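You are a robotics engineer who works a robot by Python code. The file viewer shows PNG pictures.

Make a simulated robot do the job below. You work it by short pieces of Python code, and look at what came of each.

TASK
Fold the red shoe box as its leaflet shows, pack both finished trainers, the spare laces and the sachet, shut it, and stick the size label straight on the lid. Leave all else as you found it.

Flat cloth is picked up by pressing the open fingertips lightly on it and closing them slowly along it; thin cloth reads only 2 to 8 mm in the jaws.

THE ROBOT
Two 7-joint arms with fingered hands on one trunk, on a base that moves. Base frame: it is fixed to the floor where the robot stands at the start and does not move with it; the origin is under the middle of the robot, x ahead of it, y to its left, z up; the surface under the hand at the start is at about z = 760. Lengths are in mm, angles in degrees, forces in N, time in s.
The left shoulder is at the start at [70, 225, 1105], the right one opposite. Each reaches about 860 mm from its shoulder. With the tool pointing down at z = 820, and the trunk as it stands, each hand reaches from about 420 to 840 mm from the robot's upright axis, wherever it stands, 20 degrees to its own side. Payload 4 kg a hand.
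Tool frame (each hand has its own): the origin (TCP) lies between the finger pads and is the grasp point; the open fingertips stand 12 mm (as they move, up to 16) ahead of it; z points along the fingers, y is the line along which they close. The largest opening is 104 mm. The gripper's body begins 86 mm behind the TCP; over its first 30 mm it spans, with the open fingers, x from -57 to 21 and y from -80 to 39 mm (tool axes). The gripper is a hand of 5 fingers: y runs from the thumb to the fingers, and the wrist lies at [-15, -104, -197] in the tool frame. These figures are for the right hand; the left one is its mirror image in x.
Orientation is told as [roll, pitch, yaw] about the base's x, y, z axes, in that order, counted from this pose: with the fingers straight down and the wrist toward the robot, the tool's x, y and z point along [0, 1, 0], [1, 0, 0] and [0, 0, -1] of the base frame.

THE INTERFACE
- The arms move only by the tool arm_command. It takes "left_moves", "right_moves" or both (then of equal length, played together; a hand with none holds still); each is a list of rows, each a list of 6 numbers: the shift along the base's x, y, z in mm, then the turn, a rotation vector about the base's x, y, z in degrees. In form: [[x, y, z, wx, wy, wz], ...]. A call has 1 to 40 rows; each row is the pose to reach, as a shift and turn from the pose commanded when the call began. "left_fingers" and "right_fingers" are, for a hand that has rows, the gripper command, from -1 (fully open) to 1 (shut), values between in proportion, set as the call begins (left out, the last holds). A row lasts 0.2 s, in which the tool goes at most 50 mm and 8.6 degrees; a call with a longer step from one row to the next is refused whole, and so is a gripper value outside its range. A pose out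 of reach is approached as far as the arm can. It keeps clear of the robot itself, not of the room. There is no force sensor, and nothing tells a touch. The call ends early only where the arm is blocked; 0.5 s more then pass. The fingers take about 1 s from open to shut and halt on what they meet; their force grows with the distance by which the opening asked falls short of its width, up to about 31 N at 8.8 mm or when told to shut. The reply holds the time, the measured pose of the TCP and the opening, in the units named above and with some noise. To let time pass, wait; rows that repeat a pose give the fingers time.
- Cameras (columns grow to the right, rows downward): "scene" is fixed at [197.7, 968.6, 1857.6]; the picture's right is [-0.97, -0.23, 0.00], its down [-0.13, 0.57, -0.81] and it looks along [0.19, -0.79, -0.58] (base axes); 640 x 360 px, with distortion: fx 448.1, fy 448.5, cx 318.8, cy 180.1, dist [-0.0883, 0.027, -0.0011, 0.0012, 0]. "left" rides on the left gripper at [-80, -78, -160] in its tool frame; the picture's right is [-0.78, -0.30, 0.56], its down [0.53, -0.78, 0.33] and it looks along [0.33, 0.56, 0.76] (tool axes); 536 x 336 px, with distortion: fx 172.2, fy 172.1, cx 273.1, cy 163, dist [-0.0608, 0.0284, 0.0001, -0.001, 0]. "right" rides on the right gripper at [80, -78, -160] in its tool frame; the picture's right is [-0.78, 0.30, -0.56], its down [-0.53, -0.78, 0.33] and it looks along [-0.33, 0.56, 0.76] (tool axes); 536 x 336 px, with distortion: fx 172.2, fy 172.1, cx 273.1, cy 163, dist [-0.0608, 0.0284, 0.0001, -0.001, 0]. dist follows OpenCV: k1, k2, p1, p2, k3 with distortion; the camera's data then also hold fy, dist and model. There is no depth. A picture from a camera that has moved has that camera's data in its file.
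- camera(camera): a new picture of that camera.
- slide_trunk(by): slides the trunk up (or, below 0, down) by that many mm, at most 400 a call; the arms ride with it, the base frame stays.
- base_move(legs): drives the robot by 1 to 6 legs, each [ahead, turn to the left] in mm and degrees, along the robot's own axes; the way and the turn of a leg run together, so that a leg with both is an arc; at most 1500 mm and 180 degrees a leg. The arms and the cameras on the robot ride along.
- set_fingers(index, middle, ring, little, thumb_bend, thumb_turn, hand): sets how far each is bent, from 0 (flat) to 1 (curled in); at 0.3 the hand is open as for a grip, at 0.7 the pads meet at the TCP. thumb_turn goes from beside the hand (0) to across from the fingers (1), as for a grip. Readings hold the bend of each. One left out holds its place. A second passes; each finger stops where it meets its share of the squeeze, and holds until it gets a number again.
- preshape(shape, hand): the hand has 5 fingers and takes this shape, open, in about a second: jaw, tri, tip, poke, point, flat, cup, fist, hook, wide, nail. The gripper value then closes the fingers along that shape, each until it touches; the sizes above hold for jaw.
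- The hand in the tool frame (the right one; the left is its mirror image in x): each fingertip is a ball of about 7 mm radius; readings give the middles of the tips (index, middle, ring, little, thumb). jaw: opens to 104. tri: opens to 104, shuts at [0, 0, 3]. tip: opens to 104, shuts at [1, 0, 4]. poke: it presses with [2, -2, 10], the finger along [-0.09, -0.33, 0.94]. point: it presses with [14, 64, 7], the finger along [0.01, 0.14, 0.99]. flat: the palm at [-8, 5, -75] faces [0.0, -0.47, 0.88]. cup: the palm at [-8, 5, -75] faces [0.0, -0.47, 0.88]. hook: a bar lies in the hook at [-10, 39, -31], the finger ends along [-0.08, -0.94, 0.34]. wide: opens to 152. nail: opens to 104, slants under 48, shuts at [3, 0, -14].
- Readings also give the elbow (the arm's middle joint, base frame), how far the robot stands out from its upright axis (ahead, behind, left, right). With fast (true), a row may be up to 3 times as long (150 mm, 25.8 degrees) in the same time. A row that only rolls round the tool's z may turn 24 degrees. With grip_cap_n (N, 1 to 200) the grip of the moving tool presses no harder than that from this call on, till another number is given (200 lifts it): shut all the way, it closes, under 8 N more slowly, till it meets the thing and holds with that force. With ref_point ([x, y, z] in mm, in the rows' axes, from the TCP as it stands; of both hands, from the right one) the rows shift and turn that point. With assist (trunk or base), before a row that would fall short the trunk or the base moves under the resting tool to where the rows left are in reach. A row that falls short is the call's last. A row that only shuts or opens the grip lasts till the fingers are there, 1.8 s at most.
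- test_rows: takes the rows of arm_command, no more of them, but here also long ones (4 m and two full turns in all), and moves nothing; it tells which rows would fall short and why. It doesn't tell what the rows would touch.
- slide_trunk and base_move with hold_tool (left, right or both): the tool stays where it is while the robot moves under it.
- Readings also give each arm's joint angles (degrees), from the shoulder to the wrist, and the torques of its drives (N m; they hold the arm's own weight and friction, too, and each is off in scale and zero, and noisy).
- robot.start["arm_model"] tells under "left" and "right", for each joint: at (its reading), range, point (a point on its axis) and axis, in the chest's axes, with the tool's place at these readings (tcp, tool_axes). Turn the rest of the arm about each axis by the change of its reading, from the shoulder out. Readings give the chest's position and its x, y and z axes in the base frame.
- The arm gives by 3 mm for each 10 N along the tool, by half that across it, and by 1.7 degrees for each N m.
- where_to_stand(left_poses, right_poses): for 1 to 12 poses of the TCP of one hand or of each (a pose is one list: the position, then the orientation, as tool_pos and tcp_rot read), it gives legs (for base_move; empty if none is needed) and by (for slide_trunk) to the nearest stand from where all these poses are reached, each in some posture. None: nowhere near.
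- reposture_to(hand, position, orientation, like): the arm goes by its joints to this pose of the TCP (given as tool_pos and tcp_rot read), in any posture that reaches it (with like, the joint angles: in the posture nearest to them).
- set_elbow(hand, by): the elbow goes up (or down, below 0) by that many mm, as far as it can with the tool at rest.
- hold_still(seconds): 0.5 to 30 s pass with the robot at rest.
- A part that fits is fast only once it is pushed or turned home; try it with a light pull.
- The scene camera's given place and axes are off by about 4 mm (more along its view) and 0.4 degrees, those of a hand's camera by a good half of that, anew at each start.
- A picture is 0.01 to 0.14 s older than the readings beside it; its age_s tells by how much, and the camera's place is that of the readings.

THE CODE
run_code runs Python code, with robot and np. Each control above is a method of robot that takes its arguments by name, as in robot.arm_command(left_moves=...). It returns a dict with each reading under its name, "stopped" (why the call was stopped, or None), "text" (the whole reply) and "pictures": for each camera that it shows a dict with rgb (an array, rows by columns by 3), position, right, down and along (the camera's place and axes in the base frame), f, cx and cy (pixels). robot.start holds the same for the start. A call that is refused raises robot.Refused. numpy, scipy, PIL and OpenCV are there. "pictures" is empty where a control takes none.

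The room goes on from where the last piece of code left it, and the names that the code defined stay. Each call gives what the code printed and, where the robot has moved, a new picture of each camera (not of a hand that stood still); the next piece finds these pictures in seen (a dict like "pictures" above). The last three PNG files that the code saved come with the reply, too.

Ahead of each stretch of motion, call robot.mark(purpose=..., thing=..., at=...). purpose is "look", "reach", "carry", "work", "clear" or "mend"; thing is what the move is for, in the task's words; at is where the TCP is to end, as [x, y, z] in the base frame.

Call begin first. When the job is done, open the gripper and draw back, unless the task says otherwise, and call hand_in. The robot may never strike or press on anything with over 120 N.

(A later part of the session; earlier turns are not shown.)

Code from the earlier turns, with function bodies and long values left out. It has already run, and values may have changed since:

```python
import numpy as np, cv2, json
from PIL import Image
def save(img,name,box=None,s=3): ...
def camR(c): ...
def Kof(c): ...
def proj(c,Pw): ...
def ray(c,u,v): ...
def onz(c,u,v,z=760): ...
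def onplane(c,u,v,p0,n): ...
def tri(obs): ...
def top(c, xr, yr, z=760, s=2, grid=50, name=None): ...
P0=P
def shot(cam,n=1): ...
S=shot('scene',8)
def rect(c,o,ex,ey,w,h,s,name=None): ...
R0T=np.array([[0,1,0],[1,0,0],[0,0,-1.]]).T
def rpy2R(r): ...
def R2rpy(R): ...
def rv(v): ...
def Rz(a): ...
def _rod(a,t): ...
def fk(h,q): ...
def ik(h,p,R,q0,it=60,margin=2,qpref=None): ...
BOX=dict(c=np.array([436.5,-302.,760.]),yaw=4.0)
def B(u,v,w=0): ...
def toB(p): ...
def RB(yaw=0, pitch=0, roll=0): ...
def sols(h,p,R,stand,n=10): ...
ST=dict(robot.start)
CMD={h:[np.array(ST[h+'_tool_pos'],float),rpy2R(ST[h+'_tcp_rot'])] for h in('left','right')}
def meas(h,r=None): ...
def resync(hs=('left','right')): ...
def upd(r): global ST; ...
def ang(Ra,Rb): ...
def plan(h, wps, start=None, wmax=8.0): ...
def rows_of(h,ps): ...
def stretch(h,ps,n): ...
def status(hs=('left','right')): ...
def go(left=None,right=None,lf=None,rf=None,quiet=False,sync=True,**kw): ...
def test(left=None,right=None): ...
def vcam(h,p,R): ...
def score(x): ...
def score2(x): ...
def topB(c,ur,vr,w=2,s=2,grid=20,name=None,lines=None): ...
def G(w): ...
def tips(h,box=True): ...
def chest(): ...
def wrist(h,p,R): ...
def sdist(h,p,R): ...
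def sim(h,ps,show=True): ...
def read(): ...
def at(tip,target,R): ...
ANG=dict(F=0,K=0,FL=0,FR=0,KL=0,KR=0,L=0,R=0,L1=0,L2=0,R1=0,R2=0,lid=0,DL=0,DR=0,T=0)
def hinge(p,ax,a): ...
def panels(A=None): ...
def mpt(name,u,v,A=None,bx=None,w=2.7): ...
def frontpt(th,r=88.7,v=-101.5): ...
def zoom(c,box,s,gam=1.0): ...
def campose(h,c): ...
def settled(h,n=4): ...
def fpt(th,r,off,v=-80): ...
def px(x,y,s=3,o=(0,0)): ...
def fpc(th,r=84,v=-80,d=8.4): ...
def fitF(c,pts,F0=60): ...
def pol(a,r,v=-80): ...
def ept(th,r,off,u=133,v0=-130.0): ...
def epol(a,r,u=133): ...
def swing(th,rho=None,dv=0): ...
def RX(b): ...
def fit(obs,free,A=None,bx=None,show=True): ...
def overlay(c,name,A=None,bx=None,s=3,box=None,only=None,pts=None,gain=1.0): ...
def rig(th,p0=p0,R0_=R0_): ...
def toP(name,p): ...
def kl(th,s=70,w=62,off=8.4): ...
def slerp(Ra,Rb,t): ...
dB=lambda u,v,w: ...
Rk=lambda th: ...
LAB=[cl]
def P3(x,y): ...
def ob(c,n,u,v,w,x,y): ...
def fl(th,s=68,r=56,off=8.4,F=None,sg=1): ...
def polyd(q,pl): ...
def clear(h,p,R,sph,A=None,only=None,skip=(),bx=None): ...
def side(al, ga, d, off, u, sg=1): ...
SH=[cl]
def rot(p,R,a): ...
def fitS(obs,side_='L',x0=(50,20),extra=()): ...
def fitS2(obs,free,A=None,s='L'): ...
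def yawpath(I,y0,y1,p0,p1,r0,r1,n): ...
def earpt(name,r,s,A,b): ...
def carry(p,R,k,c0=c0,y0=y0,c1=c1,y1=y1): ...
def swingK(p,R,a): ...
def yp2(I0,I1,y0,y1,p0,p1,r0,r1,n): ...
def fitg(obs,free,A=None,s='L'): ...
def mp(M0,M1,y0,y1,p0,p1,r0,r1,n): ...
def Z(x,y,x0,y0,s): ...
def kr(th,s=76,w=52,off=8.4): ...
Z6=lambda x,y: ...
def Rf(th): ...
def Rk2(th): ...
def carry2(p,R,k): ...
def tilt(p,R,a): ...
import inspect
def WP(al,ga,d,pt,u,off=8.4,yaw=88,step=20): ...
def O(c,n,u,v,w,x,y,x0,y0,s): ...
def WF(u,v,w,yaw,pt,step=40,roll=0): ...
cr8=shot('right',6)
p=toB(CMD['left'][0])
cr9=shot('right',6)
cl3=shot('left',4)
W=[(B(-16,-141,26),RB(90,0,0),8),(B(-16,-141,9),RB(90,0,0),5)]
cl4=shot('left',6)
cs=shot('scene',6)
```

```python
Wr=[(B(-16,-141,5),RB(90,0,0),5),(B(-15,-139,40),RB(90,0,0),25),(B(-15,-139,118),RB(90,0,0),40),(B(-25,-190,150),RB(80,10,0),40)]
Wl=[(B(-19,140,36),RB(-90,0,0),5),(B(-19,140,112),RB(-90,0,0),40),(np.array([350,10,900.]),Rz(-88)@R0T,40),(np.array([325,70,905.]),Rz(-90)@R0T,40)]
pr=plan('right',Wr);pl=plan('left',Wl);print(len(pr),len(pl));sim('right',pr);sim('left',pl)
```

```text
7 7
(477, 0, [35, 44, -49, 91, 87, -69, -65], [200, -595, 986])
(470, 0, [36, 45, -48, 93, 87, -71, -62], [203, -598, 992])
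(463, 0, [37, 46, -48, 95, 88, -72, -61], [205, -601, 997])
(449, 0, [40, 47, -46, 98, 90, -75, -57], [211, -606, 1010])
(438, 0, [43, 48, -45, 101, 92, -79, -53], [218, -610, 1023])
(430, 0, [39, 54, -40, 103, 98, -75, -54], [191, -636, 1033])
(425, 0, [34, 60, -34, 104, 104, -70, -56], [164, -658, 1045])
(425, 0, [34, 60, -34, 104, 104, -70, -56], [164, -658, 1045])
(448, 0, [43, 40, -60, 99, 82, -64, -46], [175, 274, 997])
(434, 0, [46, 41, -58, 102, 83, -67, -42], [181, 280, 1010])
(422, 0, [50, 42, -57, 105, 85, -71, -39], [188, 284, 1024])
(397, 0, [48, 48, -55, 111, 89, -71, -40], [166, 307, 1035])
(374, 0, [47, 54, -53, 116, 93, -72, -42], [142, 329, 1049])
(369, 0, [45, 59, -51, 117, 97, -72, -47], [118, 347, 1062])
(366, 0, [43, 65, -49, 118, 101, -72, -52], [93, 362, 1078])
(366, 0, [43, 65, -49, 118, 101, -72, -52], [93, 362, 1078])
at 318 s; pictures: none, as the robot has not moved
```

```python
robot.mark(purpose='work',thing='tabs of the right inner wall into their slots',at=Wr[0][0].round().tolist())
go(right=pr[:1])
robot.mark(purpose='reach',thing='near trainer',at=Wl[-1][0].round().tolist())
go(left=pl,right=pr[1:]+pr[-1:],lf=-1)
cl=shot('left',4);cr=shot('right',4);cs=shot('scene',6)
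save(cl['rgb'],'l.png',None,3);overlay(cr,'r.png',s=3);Image.fromarray(zoom(cs,(220,130,420,360),5,0.8)).save('s.png')
```

```text
right box [ -13.3 -138.7   14.2] pos [ 433.3 -314.   774.2] rpy [-1.4, -0.7, 95.4] err [2.7 2.3 9.2] 1.6 w 57.6 q [35, 44, -48, 92, 87, -69, -64] elb [202, -597, 986]
left box [-86.2 253.1 146.8] pos [324.8  69.5 906.8] rpy [0.0, -0.1, -89.8] err [-0.2 -0.5  1.8] 0.2 w 99.7 q [42, 65, -48, 118, 101, -72, -52] elb [93, 360, 1078]
right box [ -26.3 -188.6  151.5] pos [ 424.9 -364.8  911.5] rpy [0.1, -10.1, 85.3] err [-1.3  1.4  1.5] 0.2 w 58.1 q [34, 60, -34, 105, 105, -70, -55] elb [165, -662, 1047]
at 321 s; pictures: scene, right, left, l.png, r.png, s.png
```

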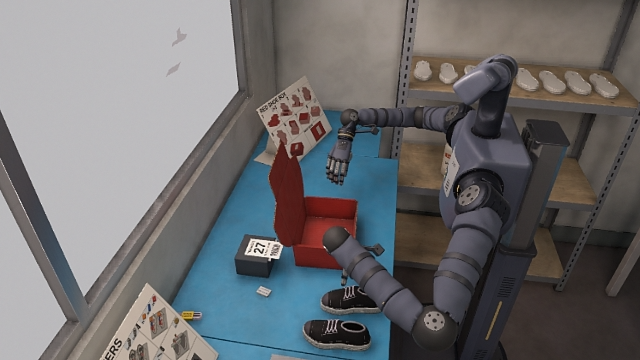

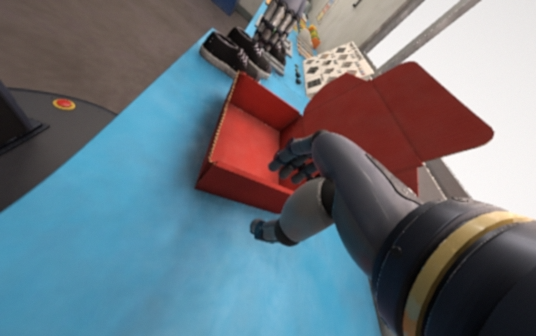

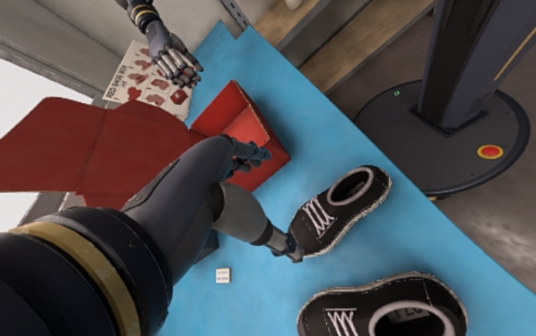

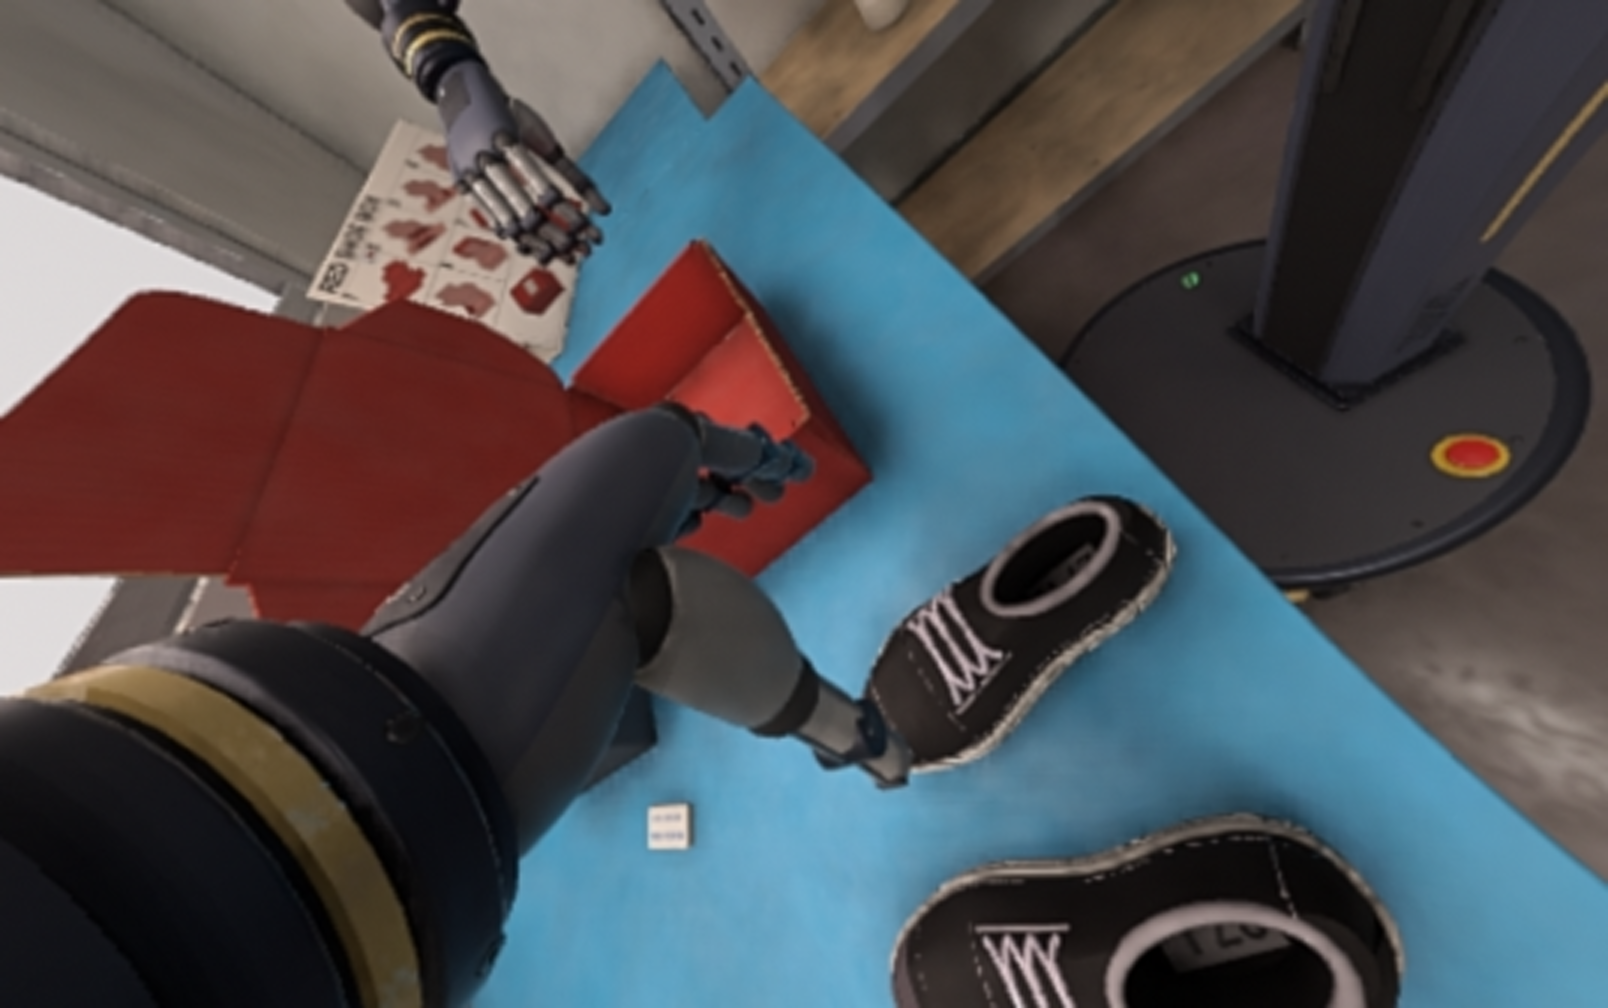

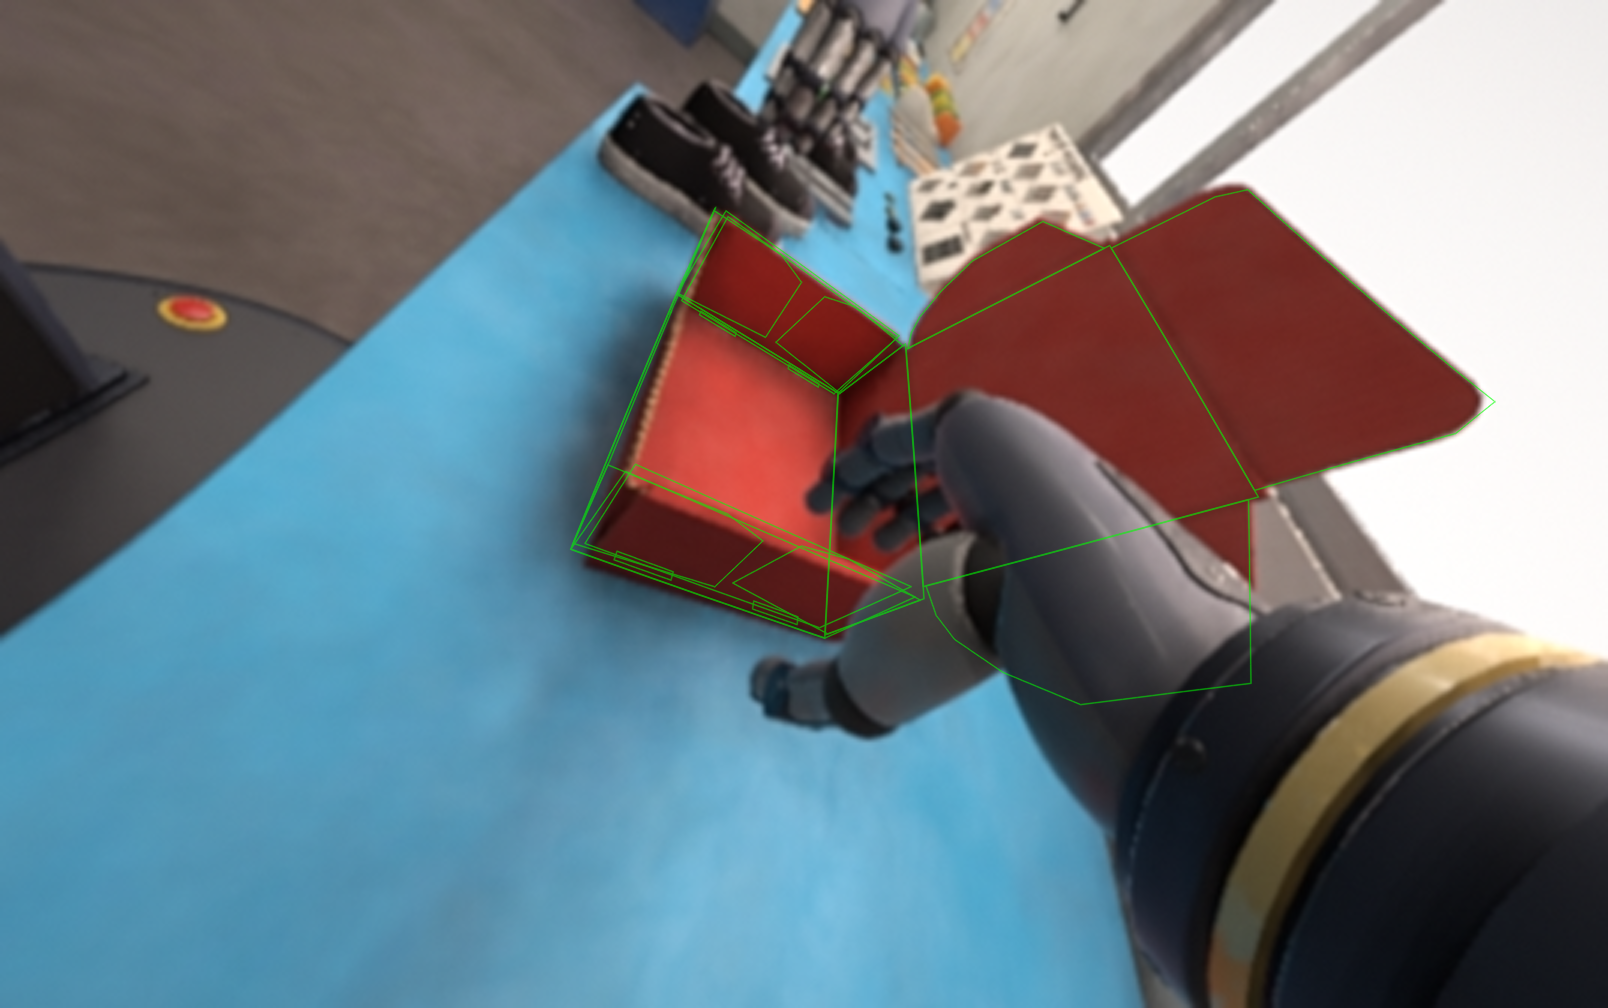

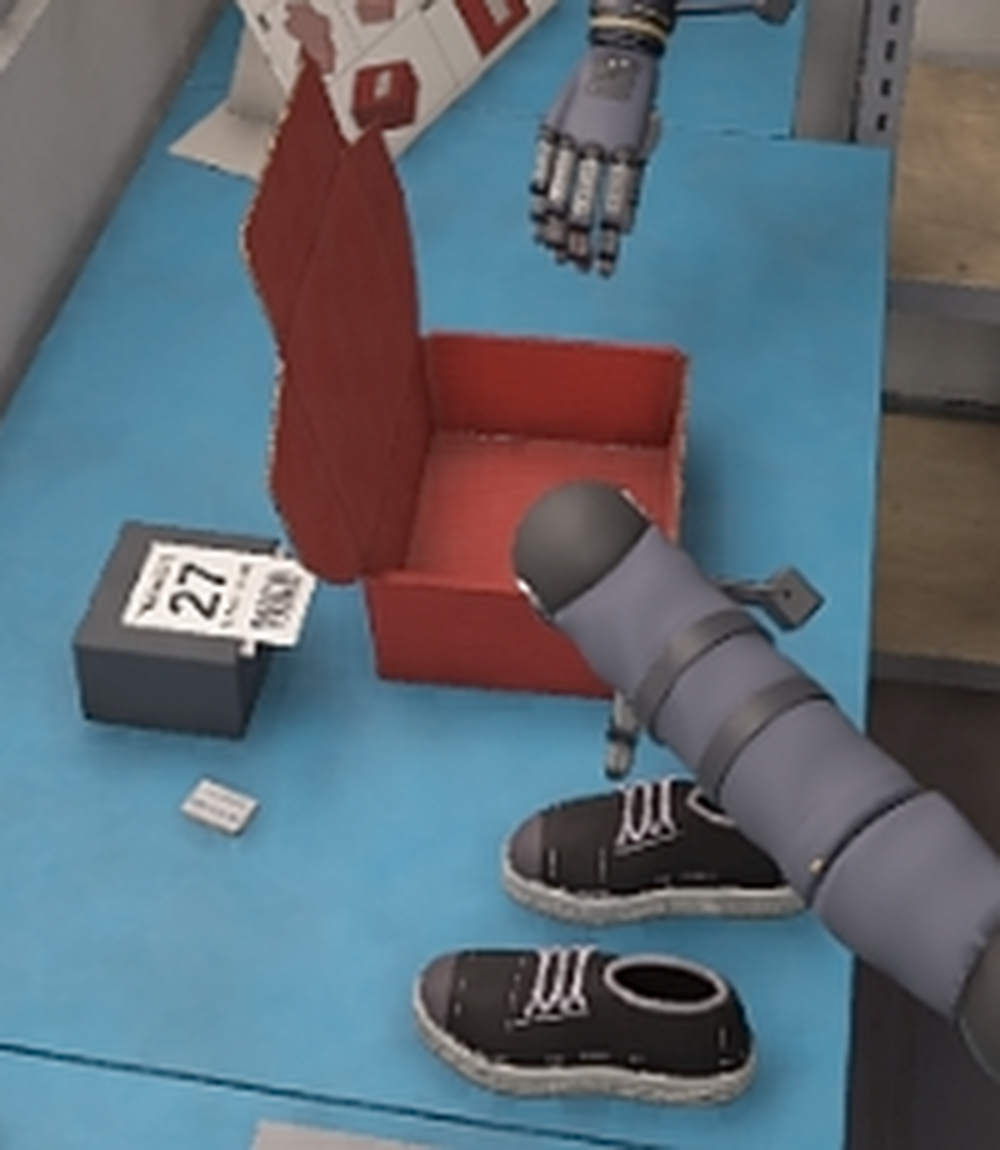

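```python
T0=dict(cl=cl,cr=cr,cs=cs)
g=lambda c:{**c,'rgb':(255*(c['rgb']/255.)**0.7).astype(np.uint8)}
a=top(g(cl),(180,450),(20,290),z=774,s=3,grid=25);b=top(g(cs),(180,450),(20,290),z=774,s=3,grid=25)
Image.fromarray(np.hstack([a,b])).save('t.png')
Image.fromarray(zoom(cl,(275,150,480,336),7,0.65)).save('l.png')
Image.fromarray(zoom(cs,(295,275,385,355),14,0.65)).save('s.png')
Image.fromarray(zoom(cr,(190,15,290,90),14,0.65)).save('r.png')
Image.fromarray(np.hstack([a,b])).save('t.png')
```

```text
at 321 s; pictures: s.png, r.png, t.png
```

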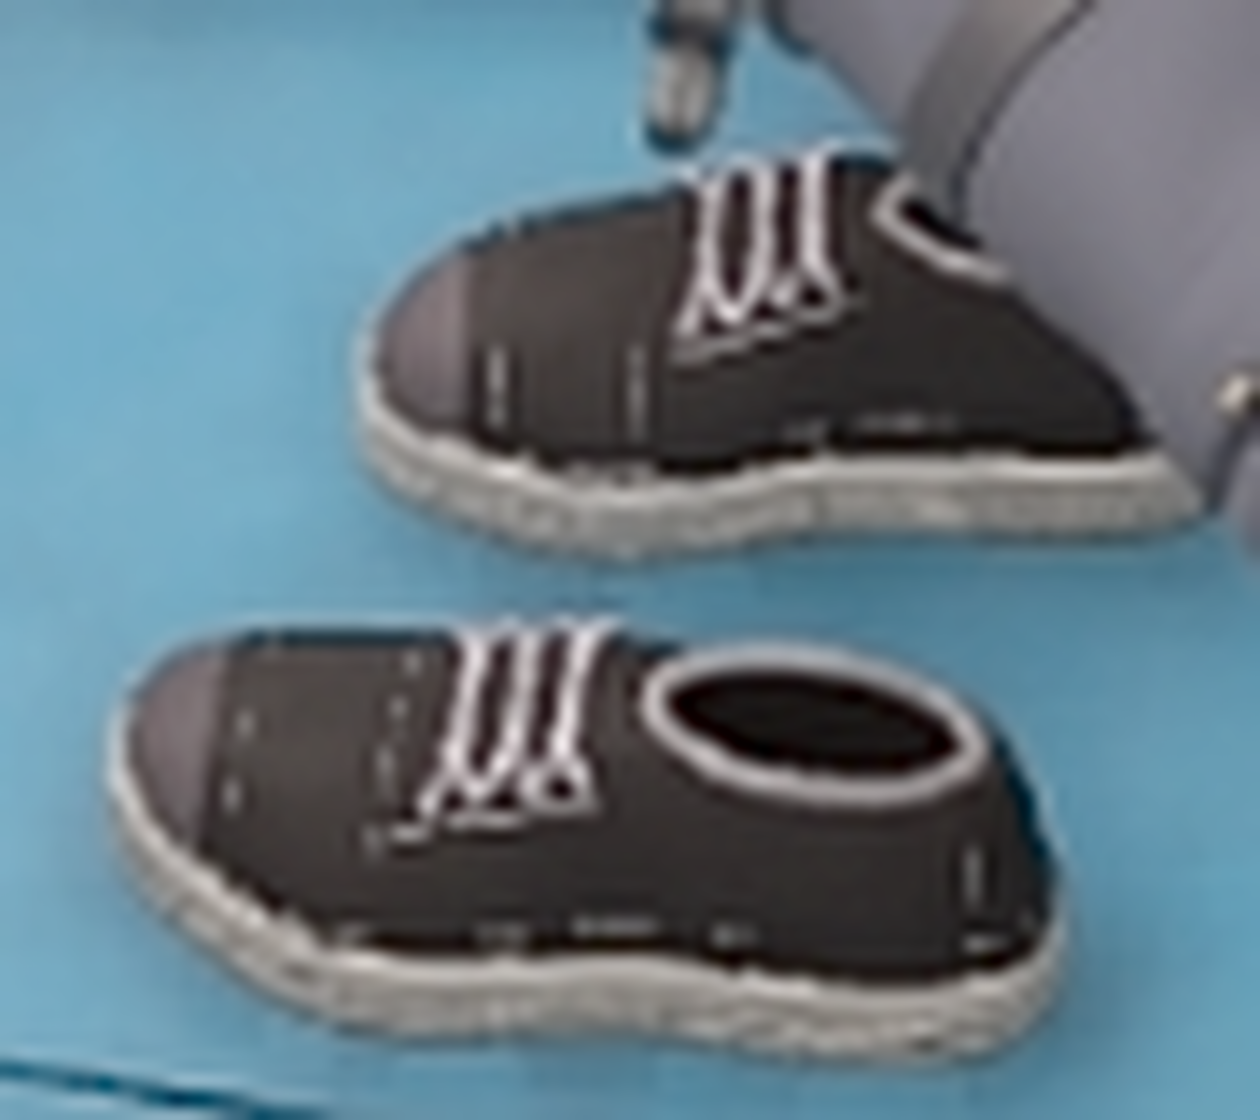

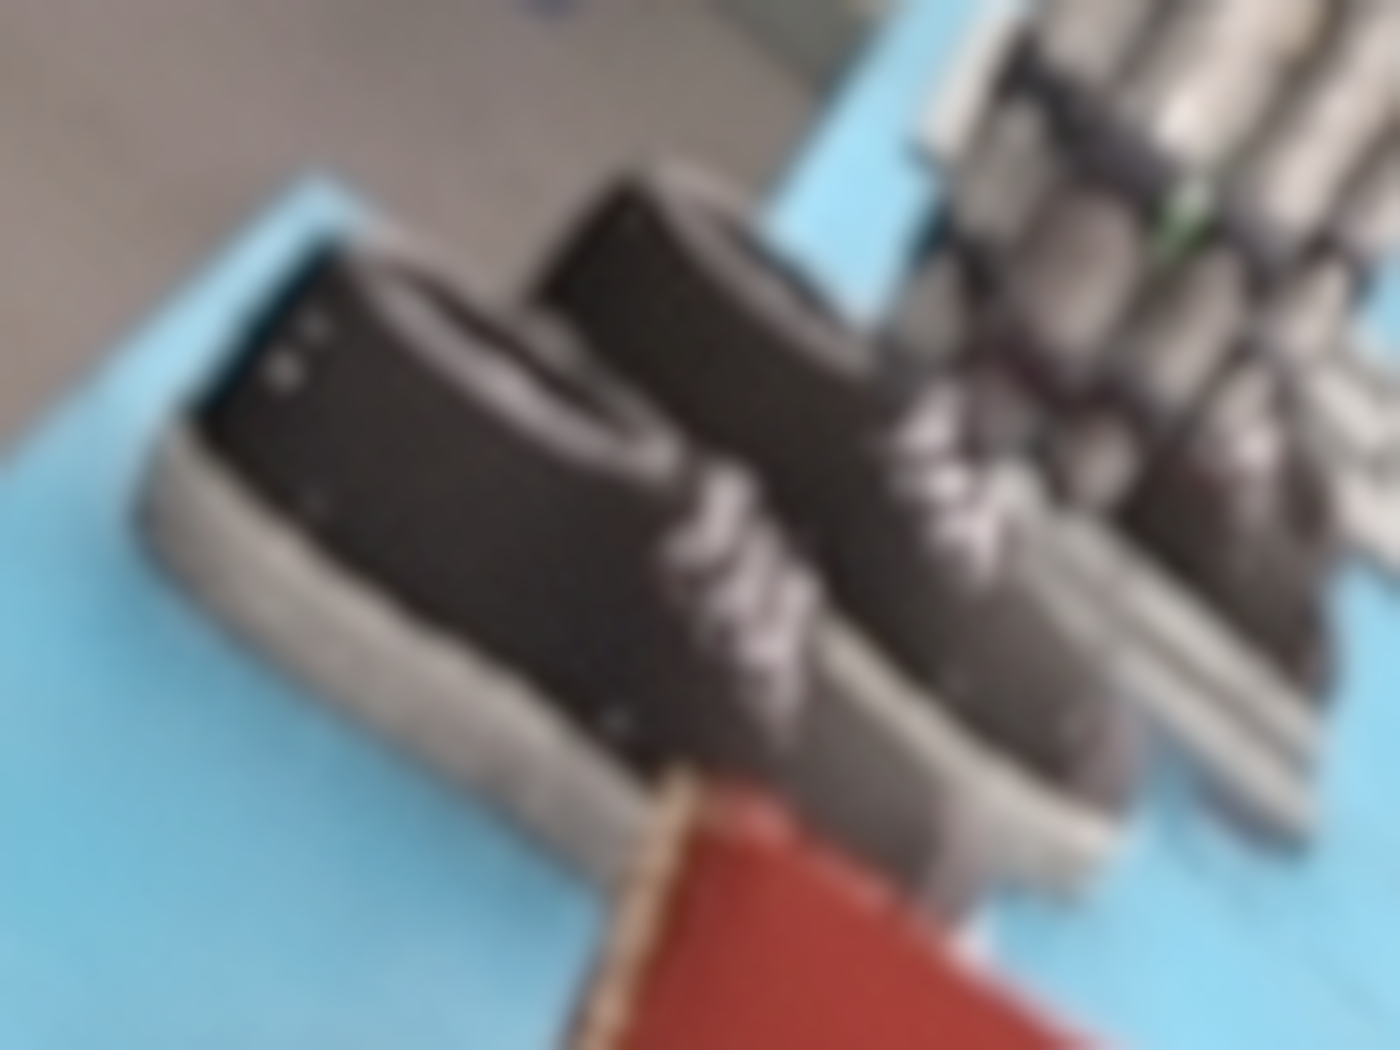

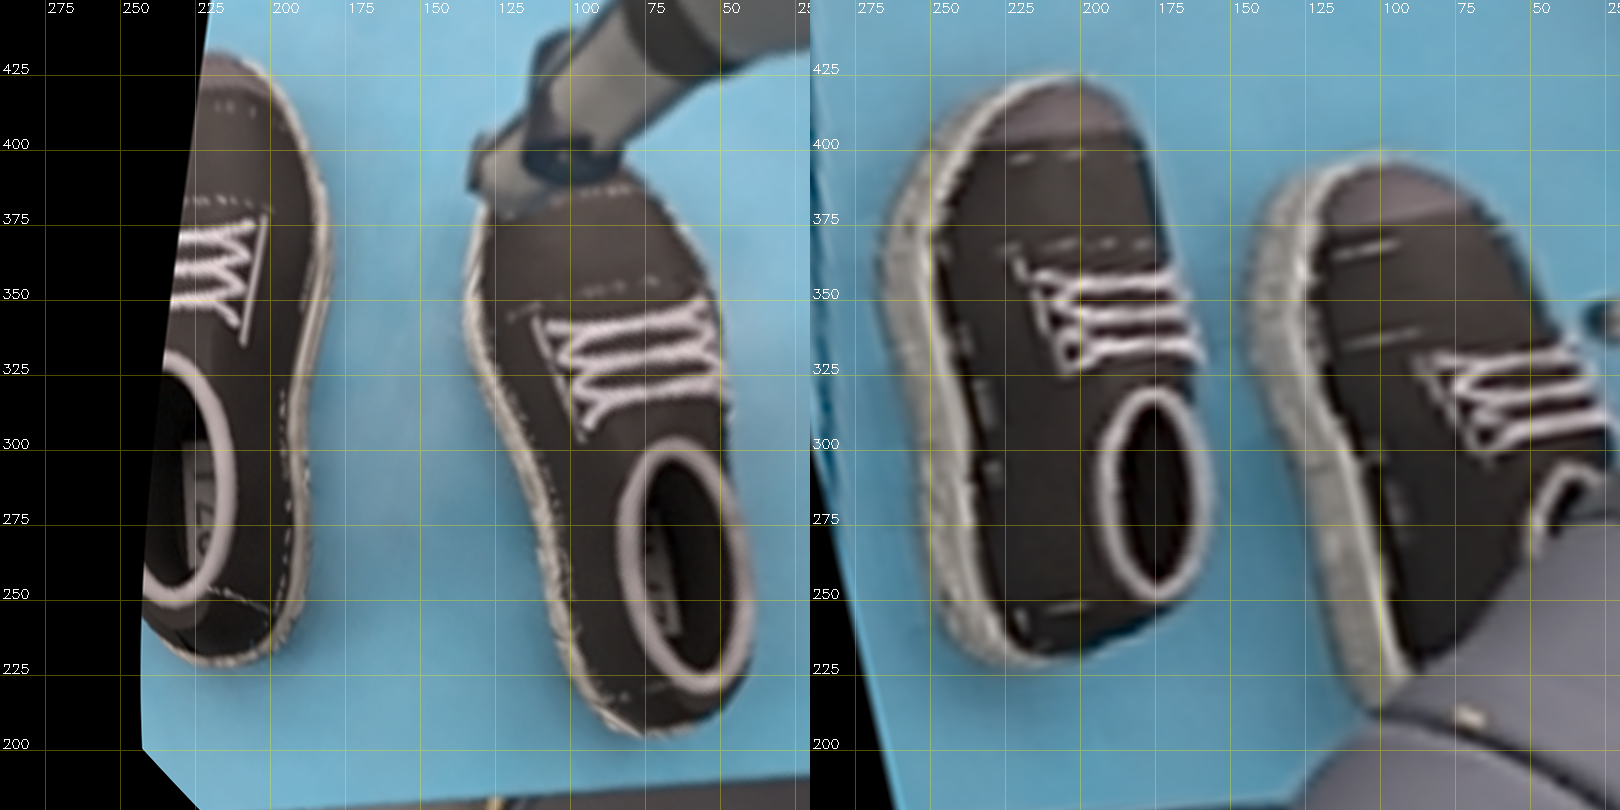

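```python
obs=[ob(cl,'base',-92,133,0,874,477),ob(cl,'F',-183,130.5,1.4,808,415),ob(cl,'F',-183,-130.5,1.4,702,238),ob(cl,'base',-89,-124,2.7,746,320),ob(cl,'lid',183,-124,1.4,566,390),ob(cl,'lid',362,-122,1.4,326,329),ob(cl,'lid',362,122,1.4,232,578),
ob(cr,'base',-92,-133,0,584,565),ob(cr,'F',-183,-130.5,1.4,629,484),ob(cr,'F',-183,130.5,1.4,717,209),ob(cr,'lid',183,124,1.4,906,347),ob(cr,'DL',328,204,1.4,1042,220),ob(cr,'base',89,124,2.7,839,396),ob(cr,'lid',362,-126,1.4,1271,492),ob(cr,'base',92,-133,0,836,640)]
A1,b1=fit(obs,['u','v','yaw','F','K','lid'])
BOX['c']=np.r_[b1['c'][:2],760.];BOX['yaw']=b1['yaw'];ANG.update({k:A1[k] for k in('F','K','lid')})
overlay(cl,'l.png',s=3);overlay(cr,'r.png',s=3)
a=top(g(cl3),(180,450),(20,290),z=780,s=3,grid=25);b=top(g(cl),(180,450),(20,290),z=780,s=3,grid=25)
Image.fromarray(np.hstack([a,b])).save('t.png');print(cl3['position'],cl['position'])
```

```text
{'u': 9.8, 'v': -1.3, 'yaw': 2.1, 'F': 84.0, 'K': 84.5, 'lid': -8.8} c [ 443.7 -175.1  760. ] yaw 7.3 res [ 0.3  0.4  1.2 -1.3  0.  -0.9  4.  -4.4  0.6  0.2  0.9 -1.3 -0.5  0.9
  2.7  0.2  1.4 -0.9  0.3  1.3  0.9  0.5 -0.7 -2.   0.3  0.6 -1.   2.2
  1.   0.3]
[312.2  34.  952. ] [ 244.   149.  1066.6]
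at 321 s; pictures: l.png, r.png, t.png
```

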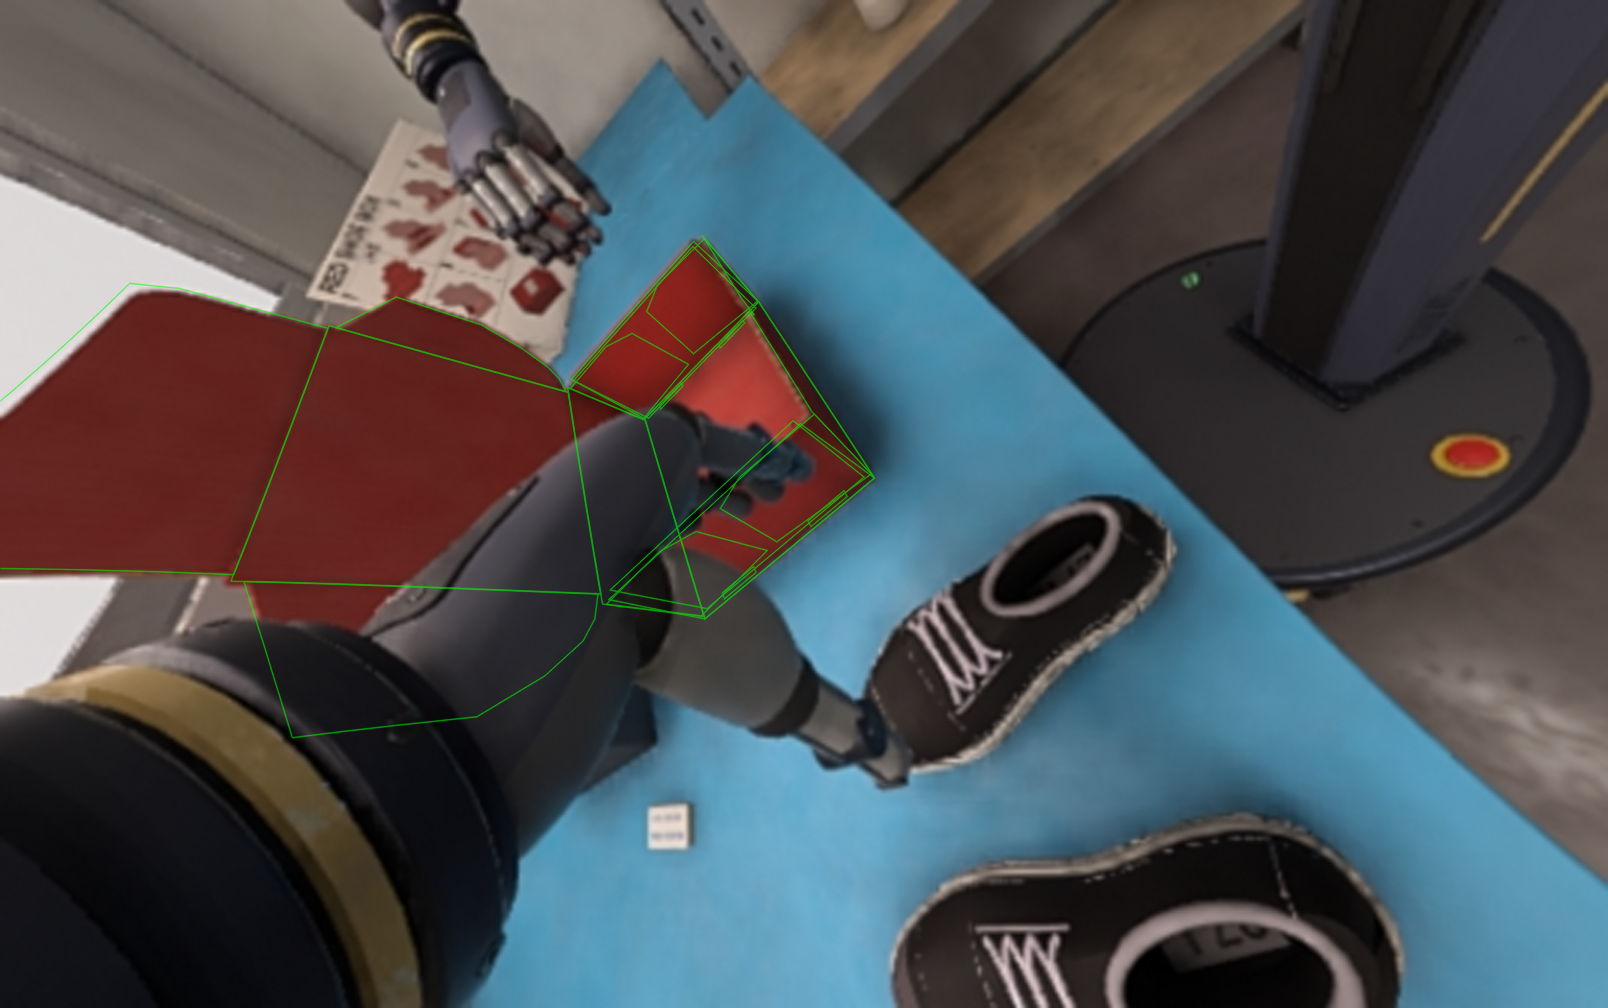

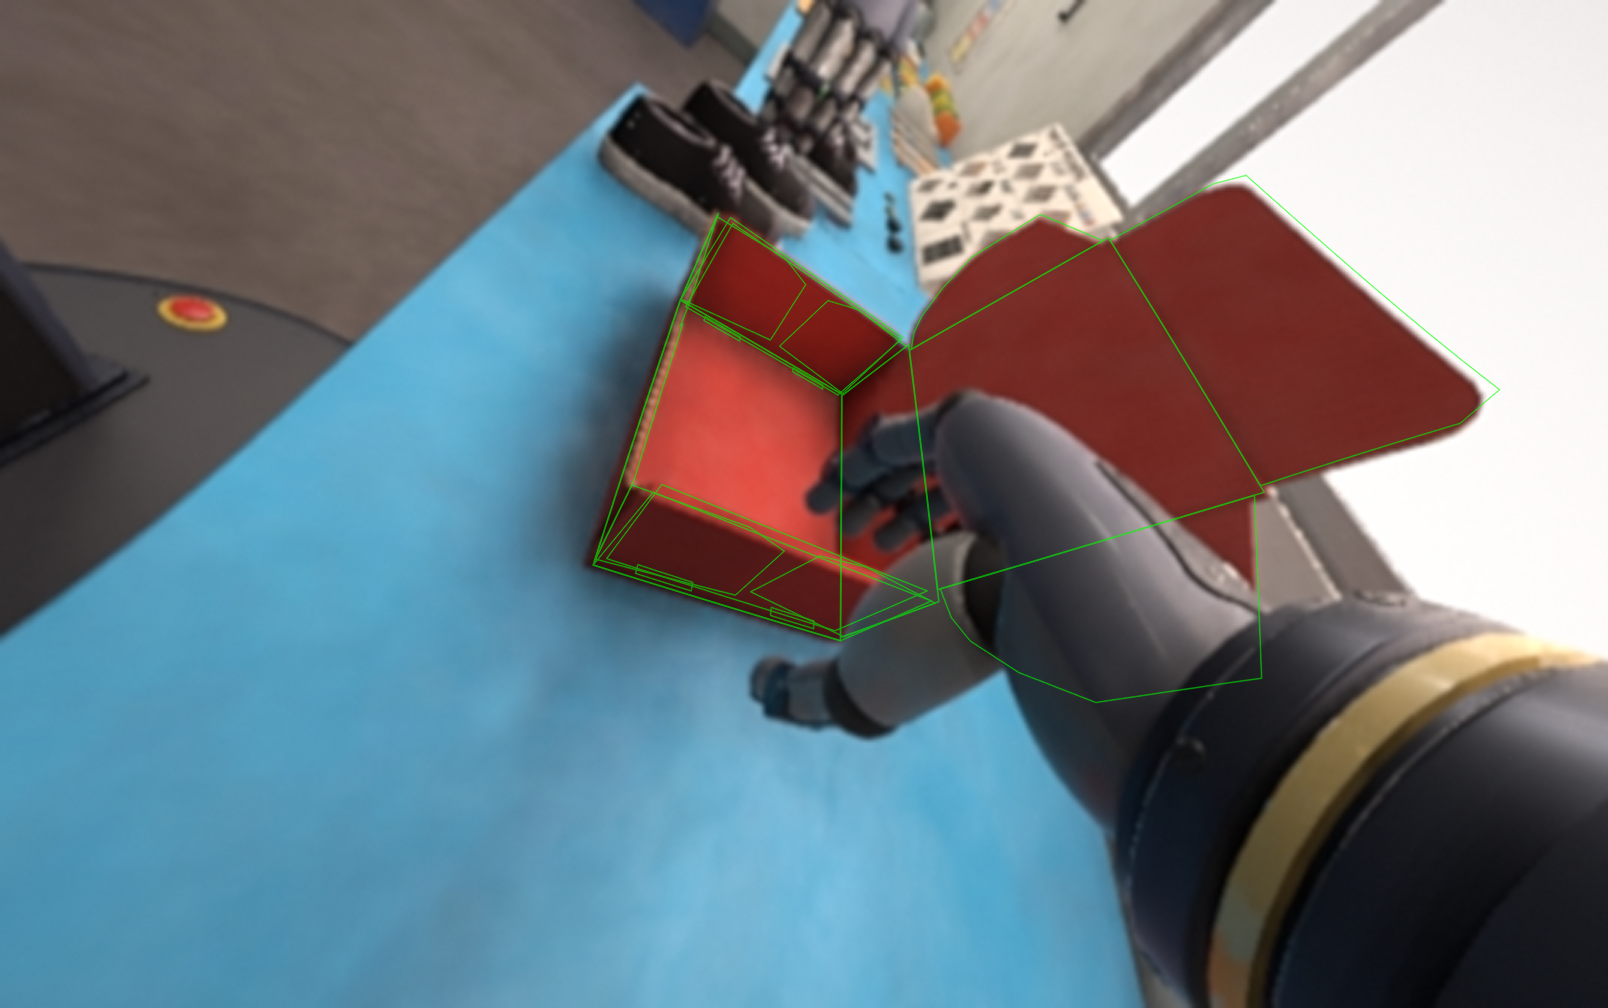

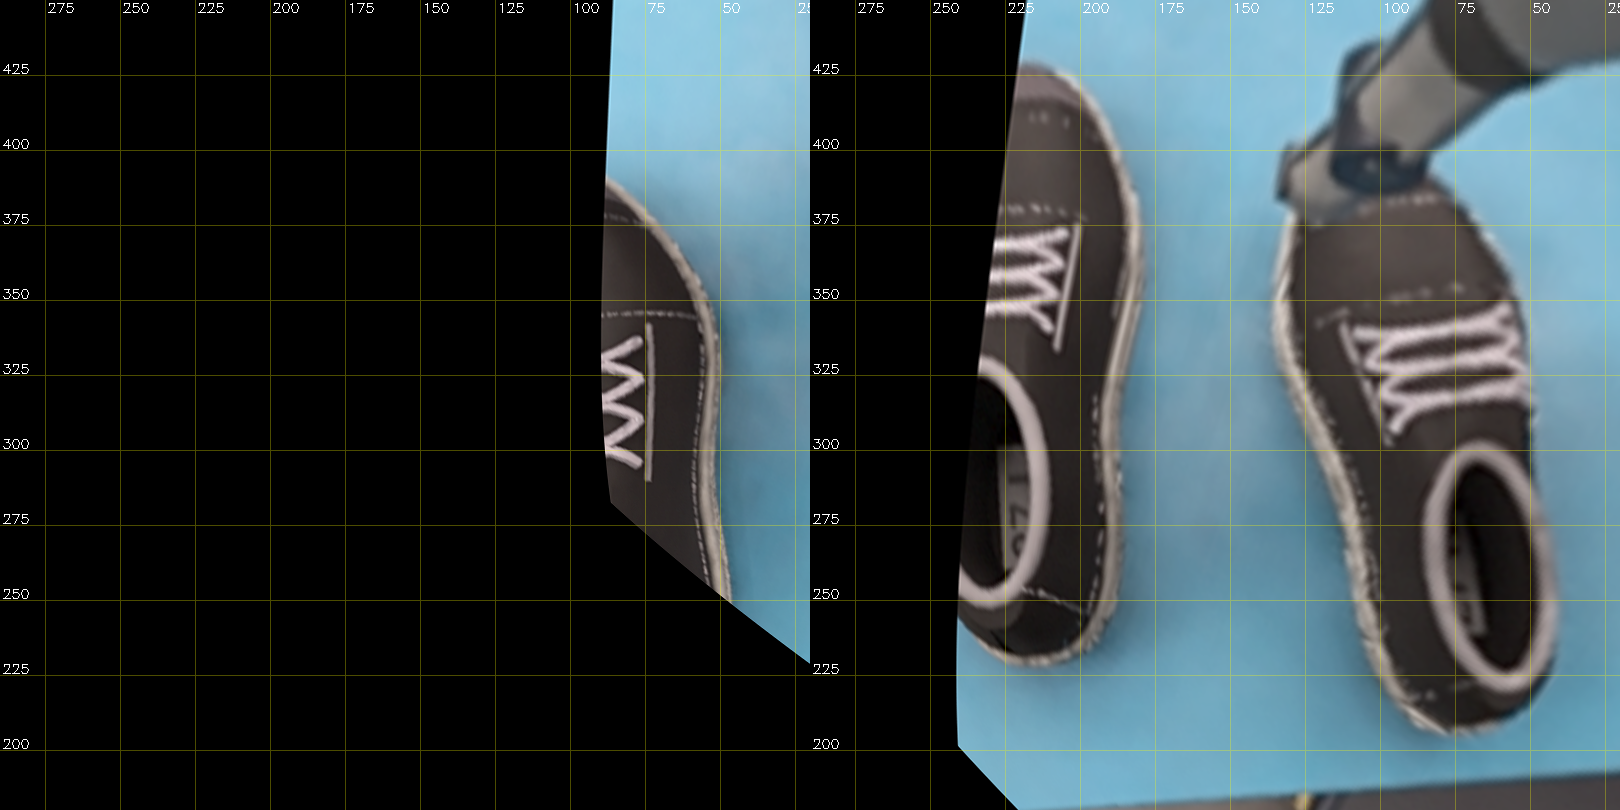

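```python
Rg=Rz(-81.5)@R0T
Wg=[(np.array([298,82,855.]),Rg,35),(np.array([292,84,800.]),Rg,25)]
pg=plan('left',Wg);sim('left',pg)
Wc=[(np.array([296,82,860.]),Rg,30),(np.array([330,30,915.]),Rz(-55)@R0T,45),(B(0,40,155),RB(-15,3,0),45),(B(35,-12,150),RB(0,5,0),40),(B(46,-12,46),RB(0,5,0),25)]
pc=plan('left',Wc,start=Wg[-1][:2]);o=sim('left',pg+pc)
r=test(left=pg+pc)
```

```text
(354, 0, [37, 69, -48, 120, 99, -65, -51], [71, 369, 1081])
(346, 0, [32, 72, -49, 122, 96, -58, -50], [52, 375, 1088])
(352, 0, [30, 71, -51, 121, 94, -56, -51], [51, 373, 1083])
(358, 0, [28, 71, -52, 119, 93, -54, -53], [50, 372, 1077])
(366, 0, [27, 70, -53, 118, 92, -53, -55], [49, 369, 1070])
(366, 0, [27, 70, -53, 118, 92, -53, -55], [49, 369, 1070])
(354, 0, [37, 69, -48, 120, 99, -65, -51], [71, 369, 1081])
(358, 0, [28, 71, -52, 119, 93, -54, -53], [50, 372, 1077])
(349, 0, [30, 72, -50, 121, 95, -56, -51], [50, 374, 1085])
(317, 0, [35, 70, -49, 128, 86, -57, -26], [63, 372, 1087])
(294, 0, [42, 58, -50, 133, 62, -66, 13], [116, 342, 1049])
(324, 0, [47, 34, -57, 127, 34, -86, 44], [202, 246, 994])
(404, 0, [51, 12, -63, 109, 16, -100, 63], [257, 130, 982])
(453, 0, [49, 6, -67, 97, 8, -97, 70], [255, 96, 971])
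(478, 0, [45, 7, -70, 91, 5, -88, 72], [239, 98, 953])
(478, 0, [45, 7, -70, 91, 5, -88, 72], [239, 98, 953])
every row is in reach
left fingertips at the last pose, as now bent (base frame): [[549.0, -180.0, 809.0], [548.0, -163.0, 808.0], [546.0, -146.0, 811.0], [537.0, -132.0, 829.0], [433.0, -189.0, 800.0]]
at 321 s; pictures: scene
```

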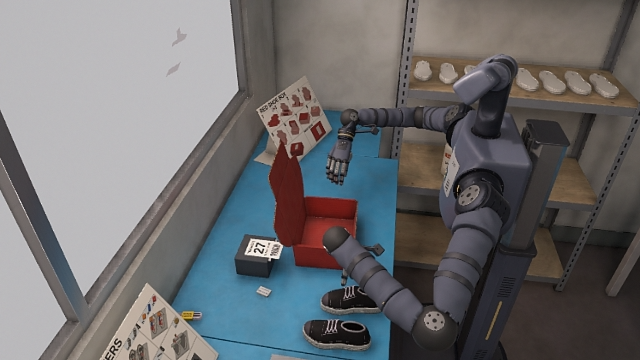

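```python
robot.mark(purpose='reach',thing='near trainer',at=[292,84,800])
go(left=pg,lf=G(86));print(tips('left',False))
cl=shot('left',3);cr=shot('right',3)
Image.fromarray(zoom(cl,(150,60,450,336),4,0.7)).save('l.png');Image.fromarray(zoom(cr,(180,0,300,100),10,0.7)).save('r.png')
```

```text
left box [-115.2  273.9   42.8] pos [294.4  81.9 802.8] rpy [-0.2, -0.2, -81.2] err [ 2.1 -2.4  2.8] 0.4 w 87.1 q [29, 70, -55, 118, 92, -52, -54] elb [52, 370, 1071]
[[295.9  31.6 799.7]
 [313.1  35.2 799.4]
 [328.4  36.7 802.5]
 [344.3  38.4 819.1]
 [285.9 132.3 799.3]]
at 323 s; pictures: scene, left, l.png, r.png
```

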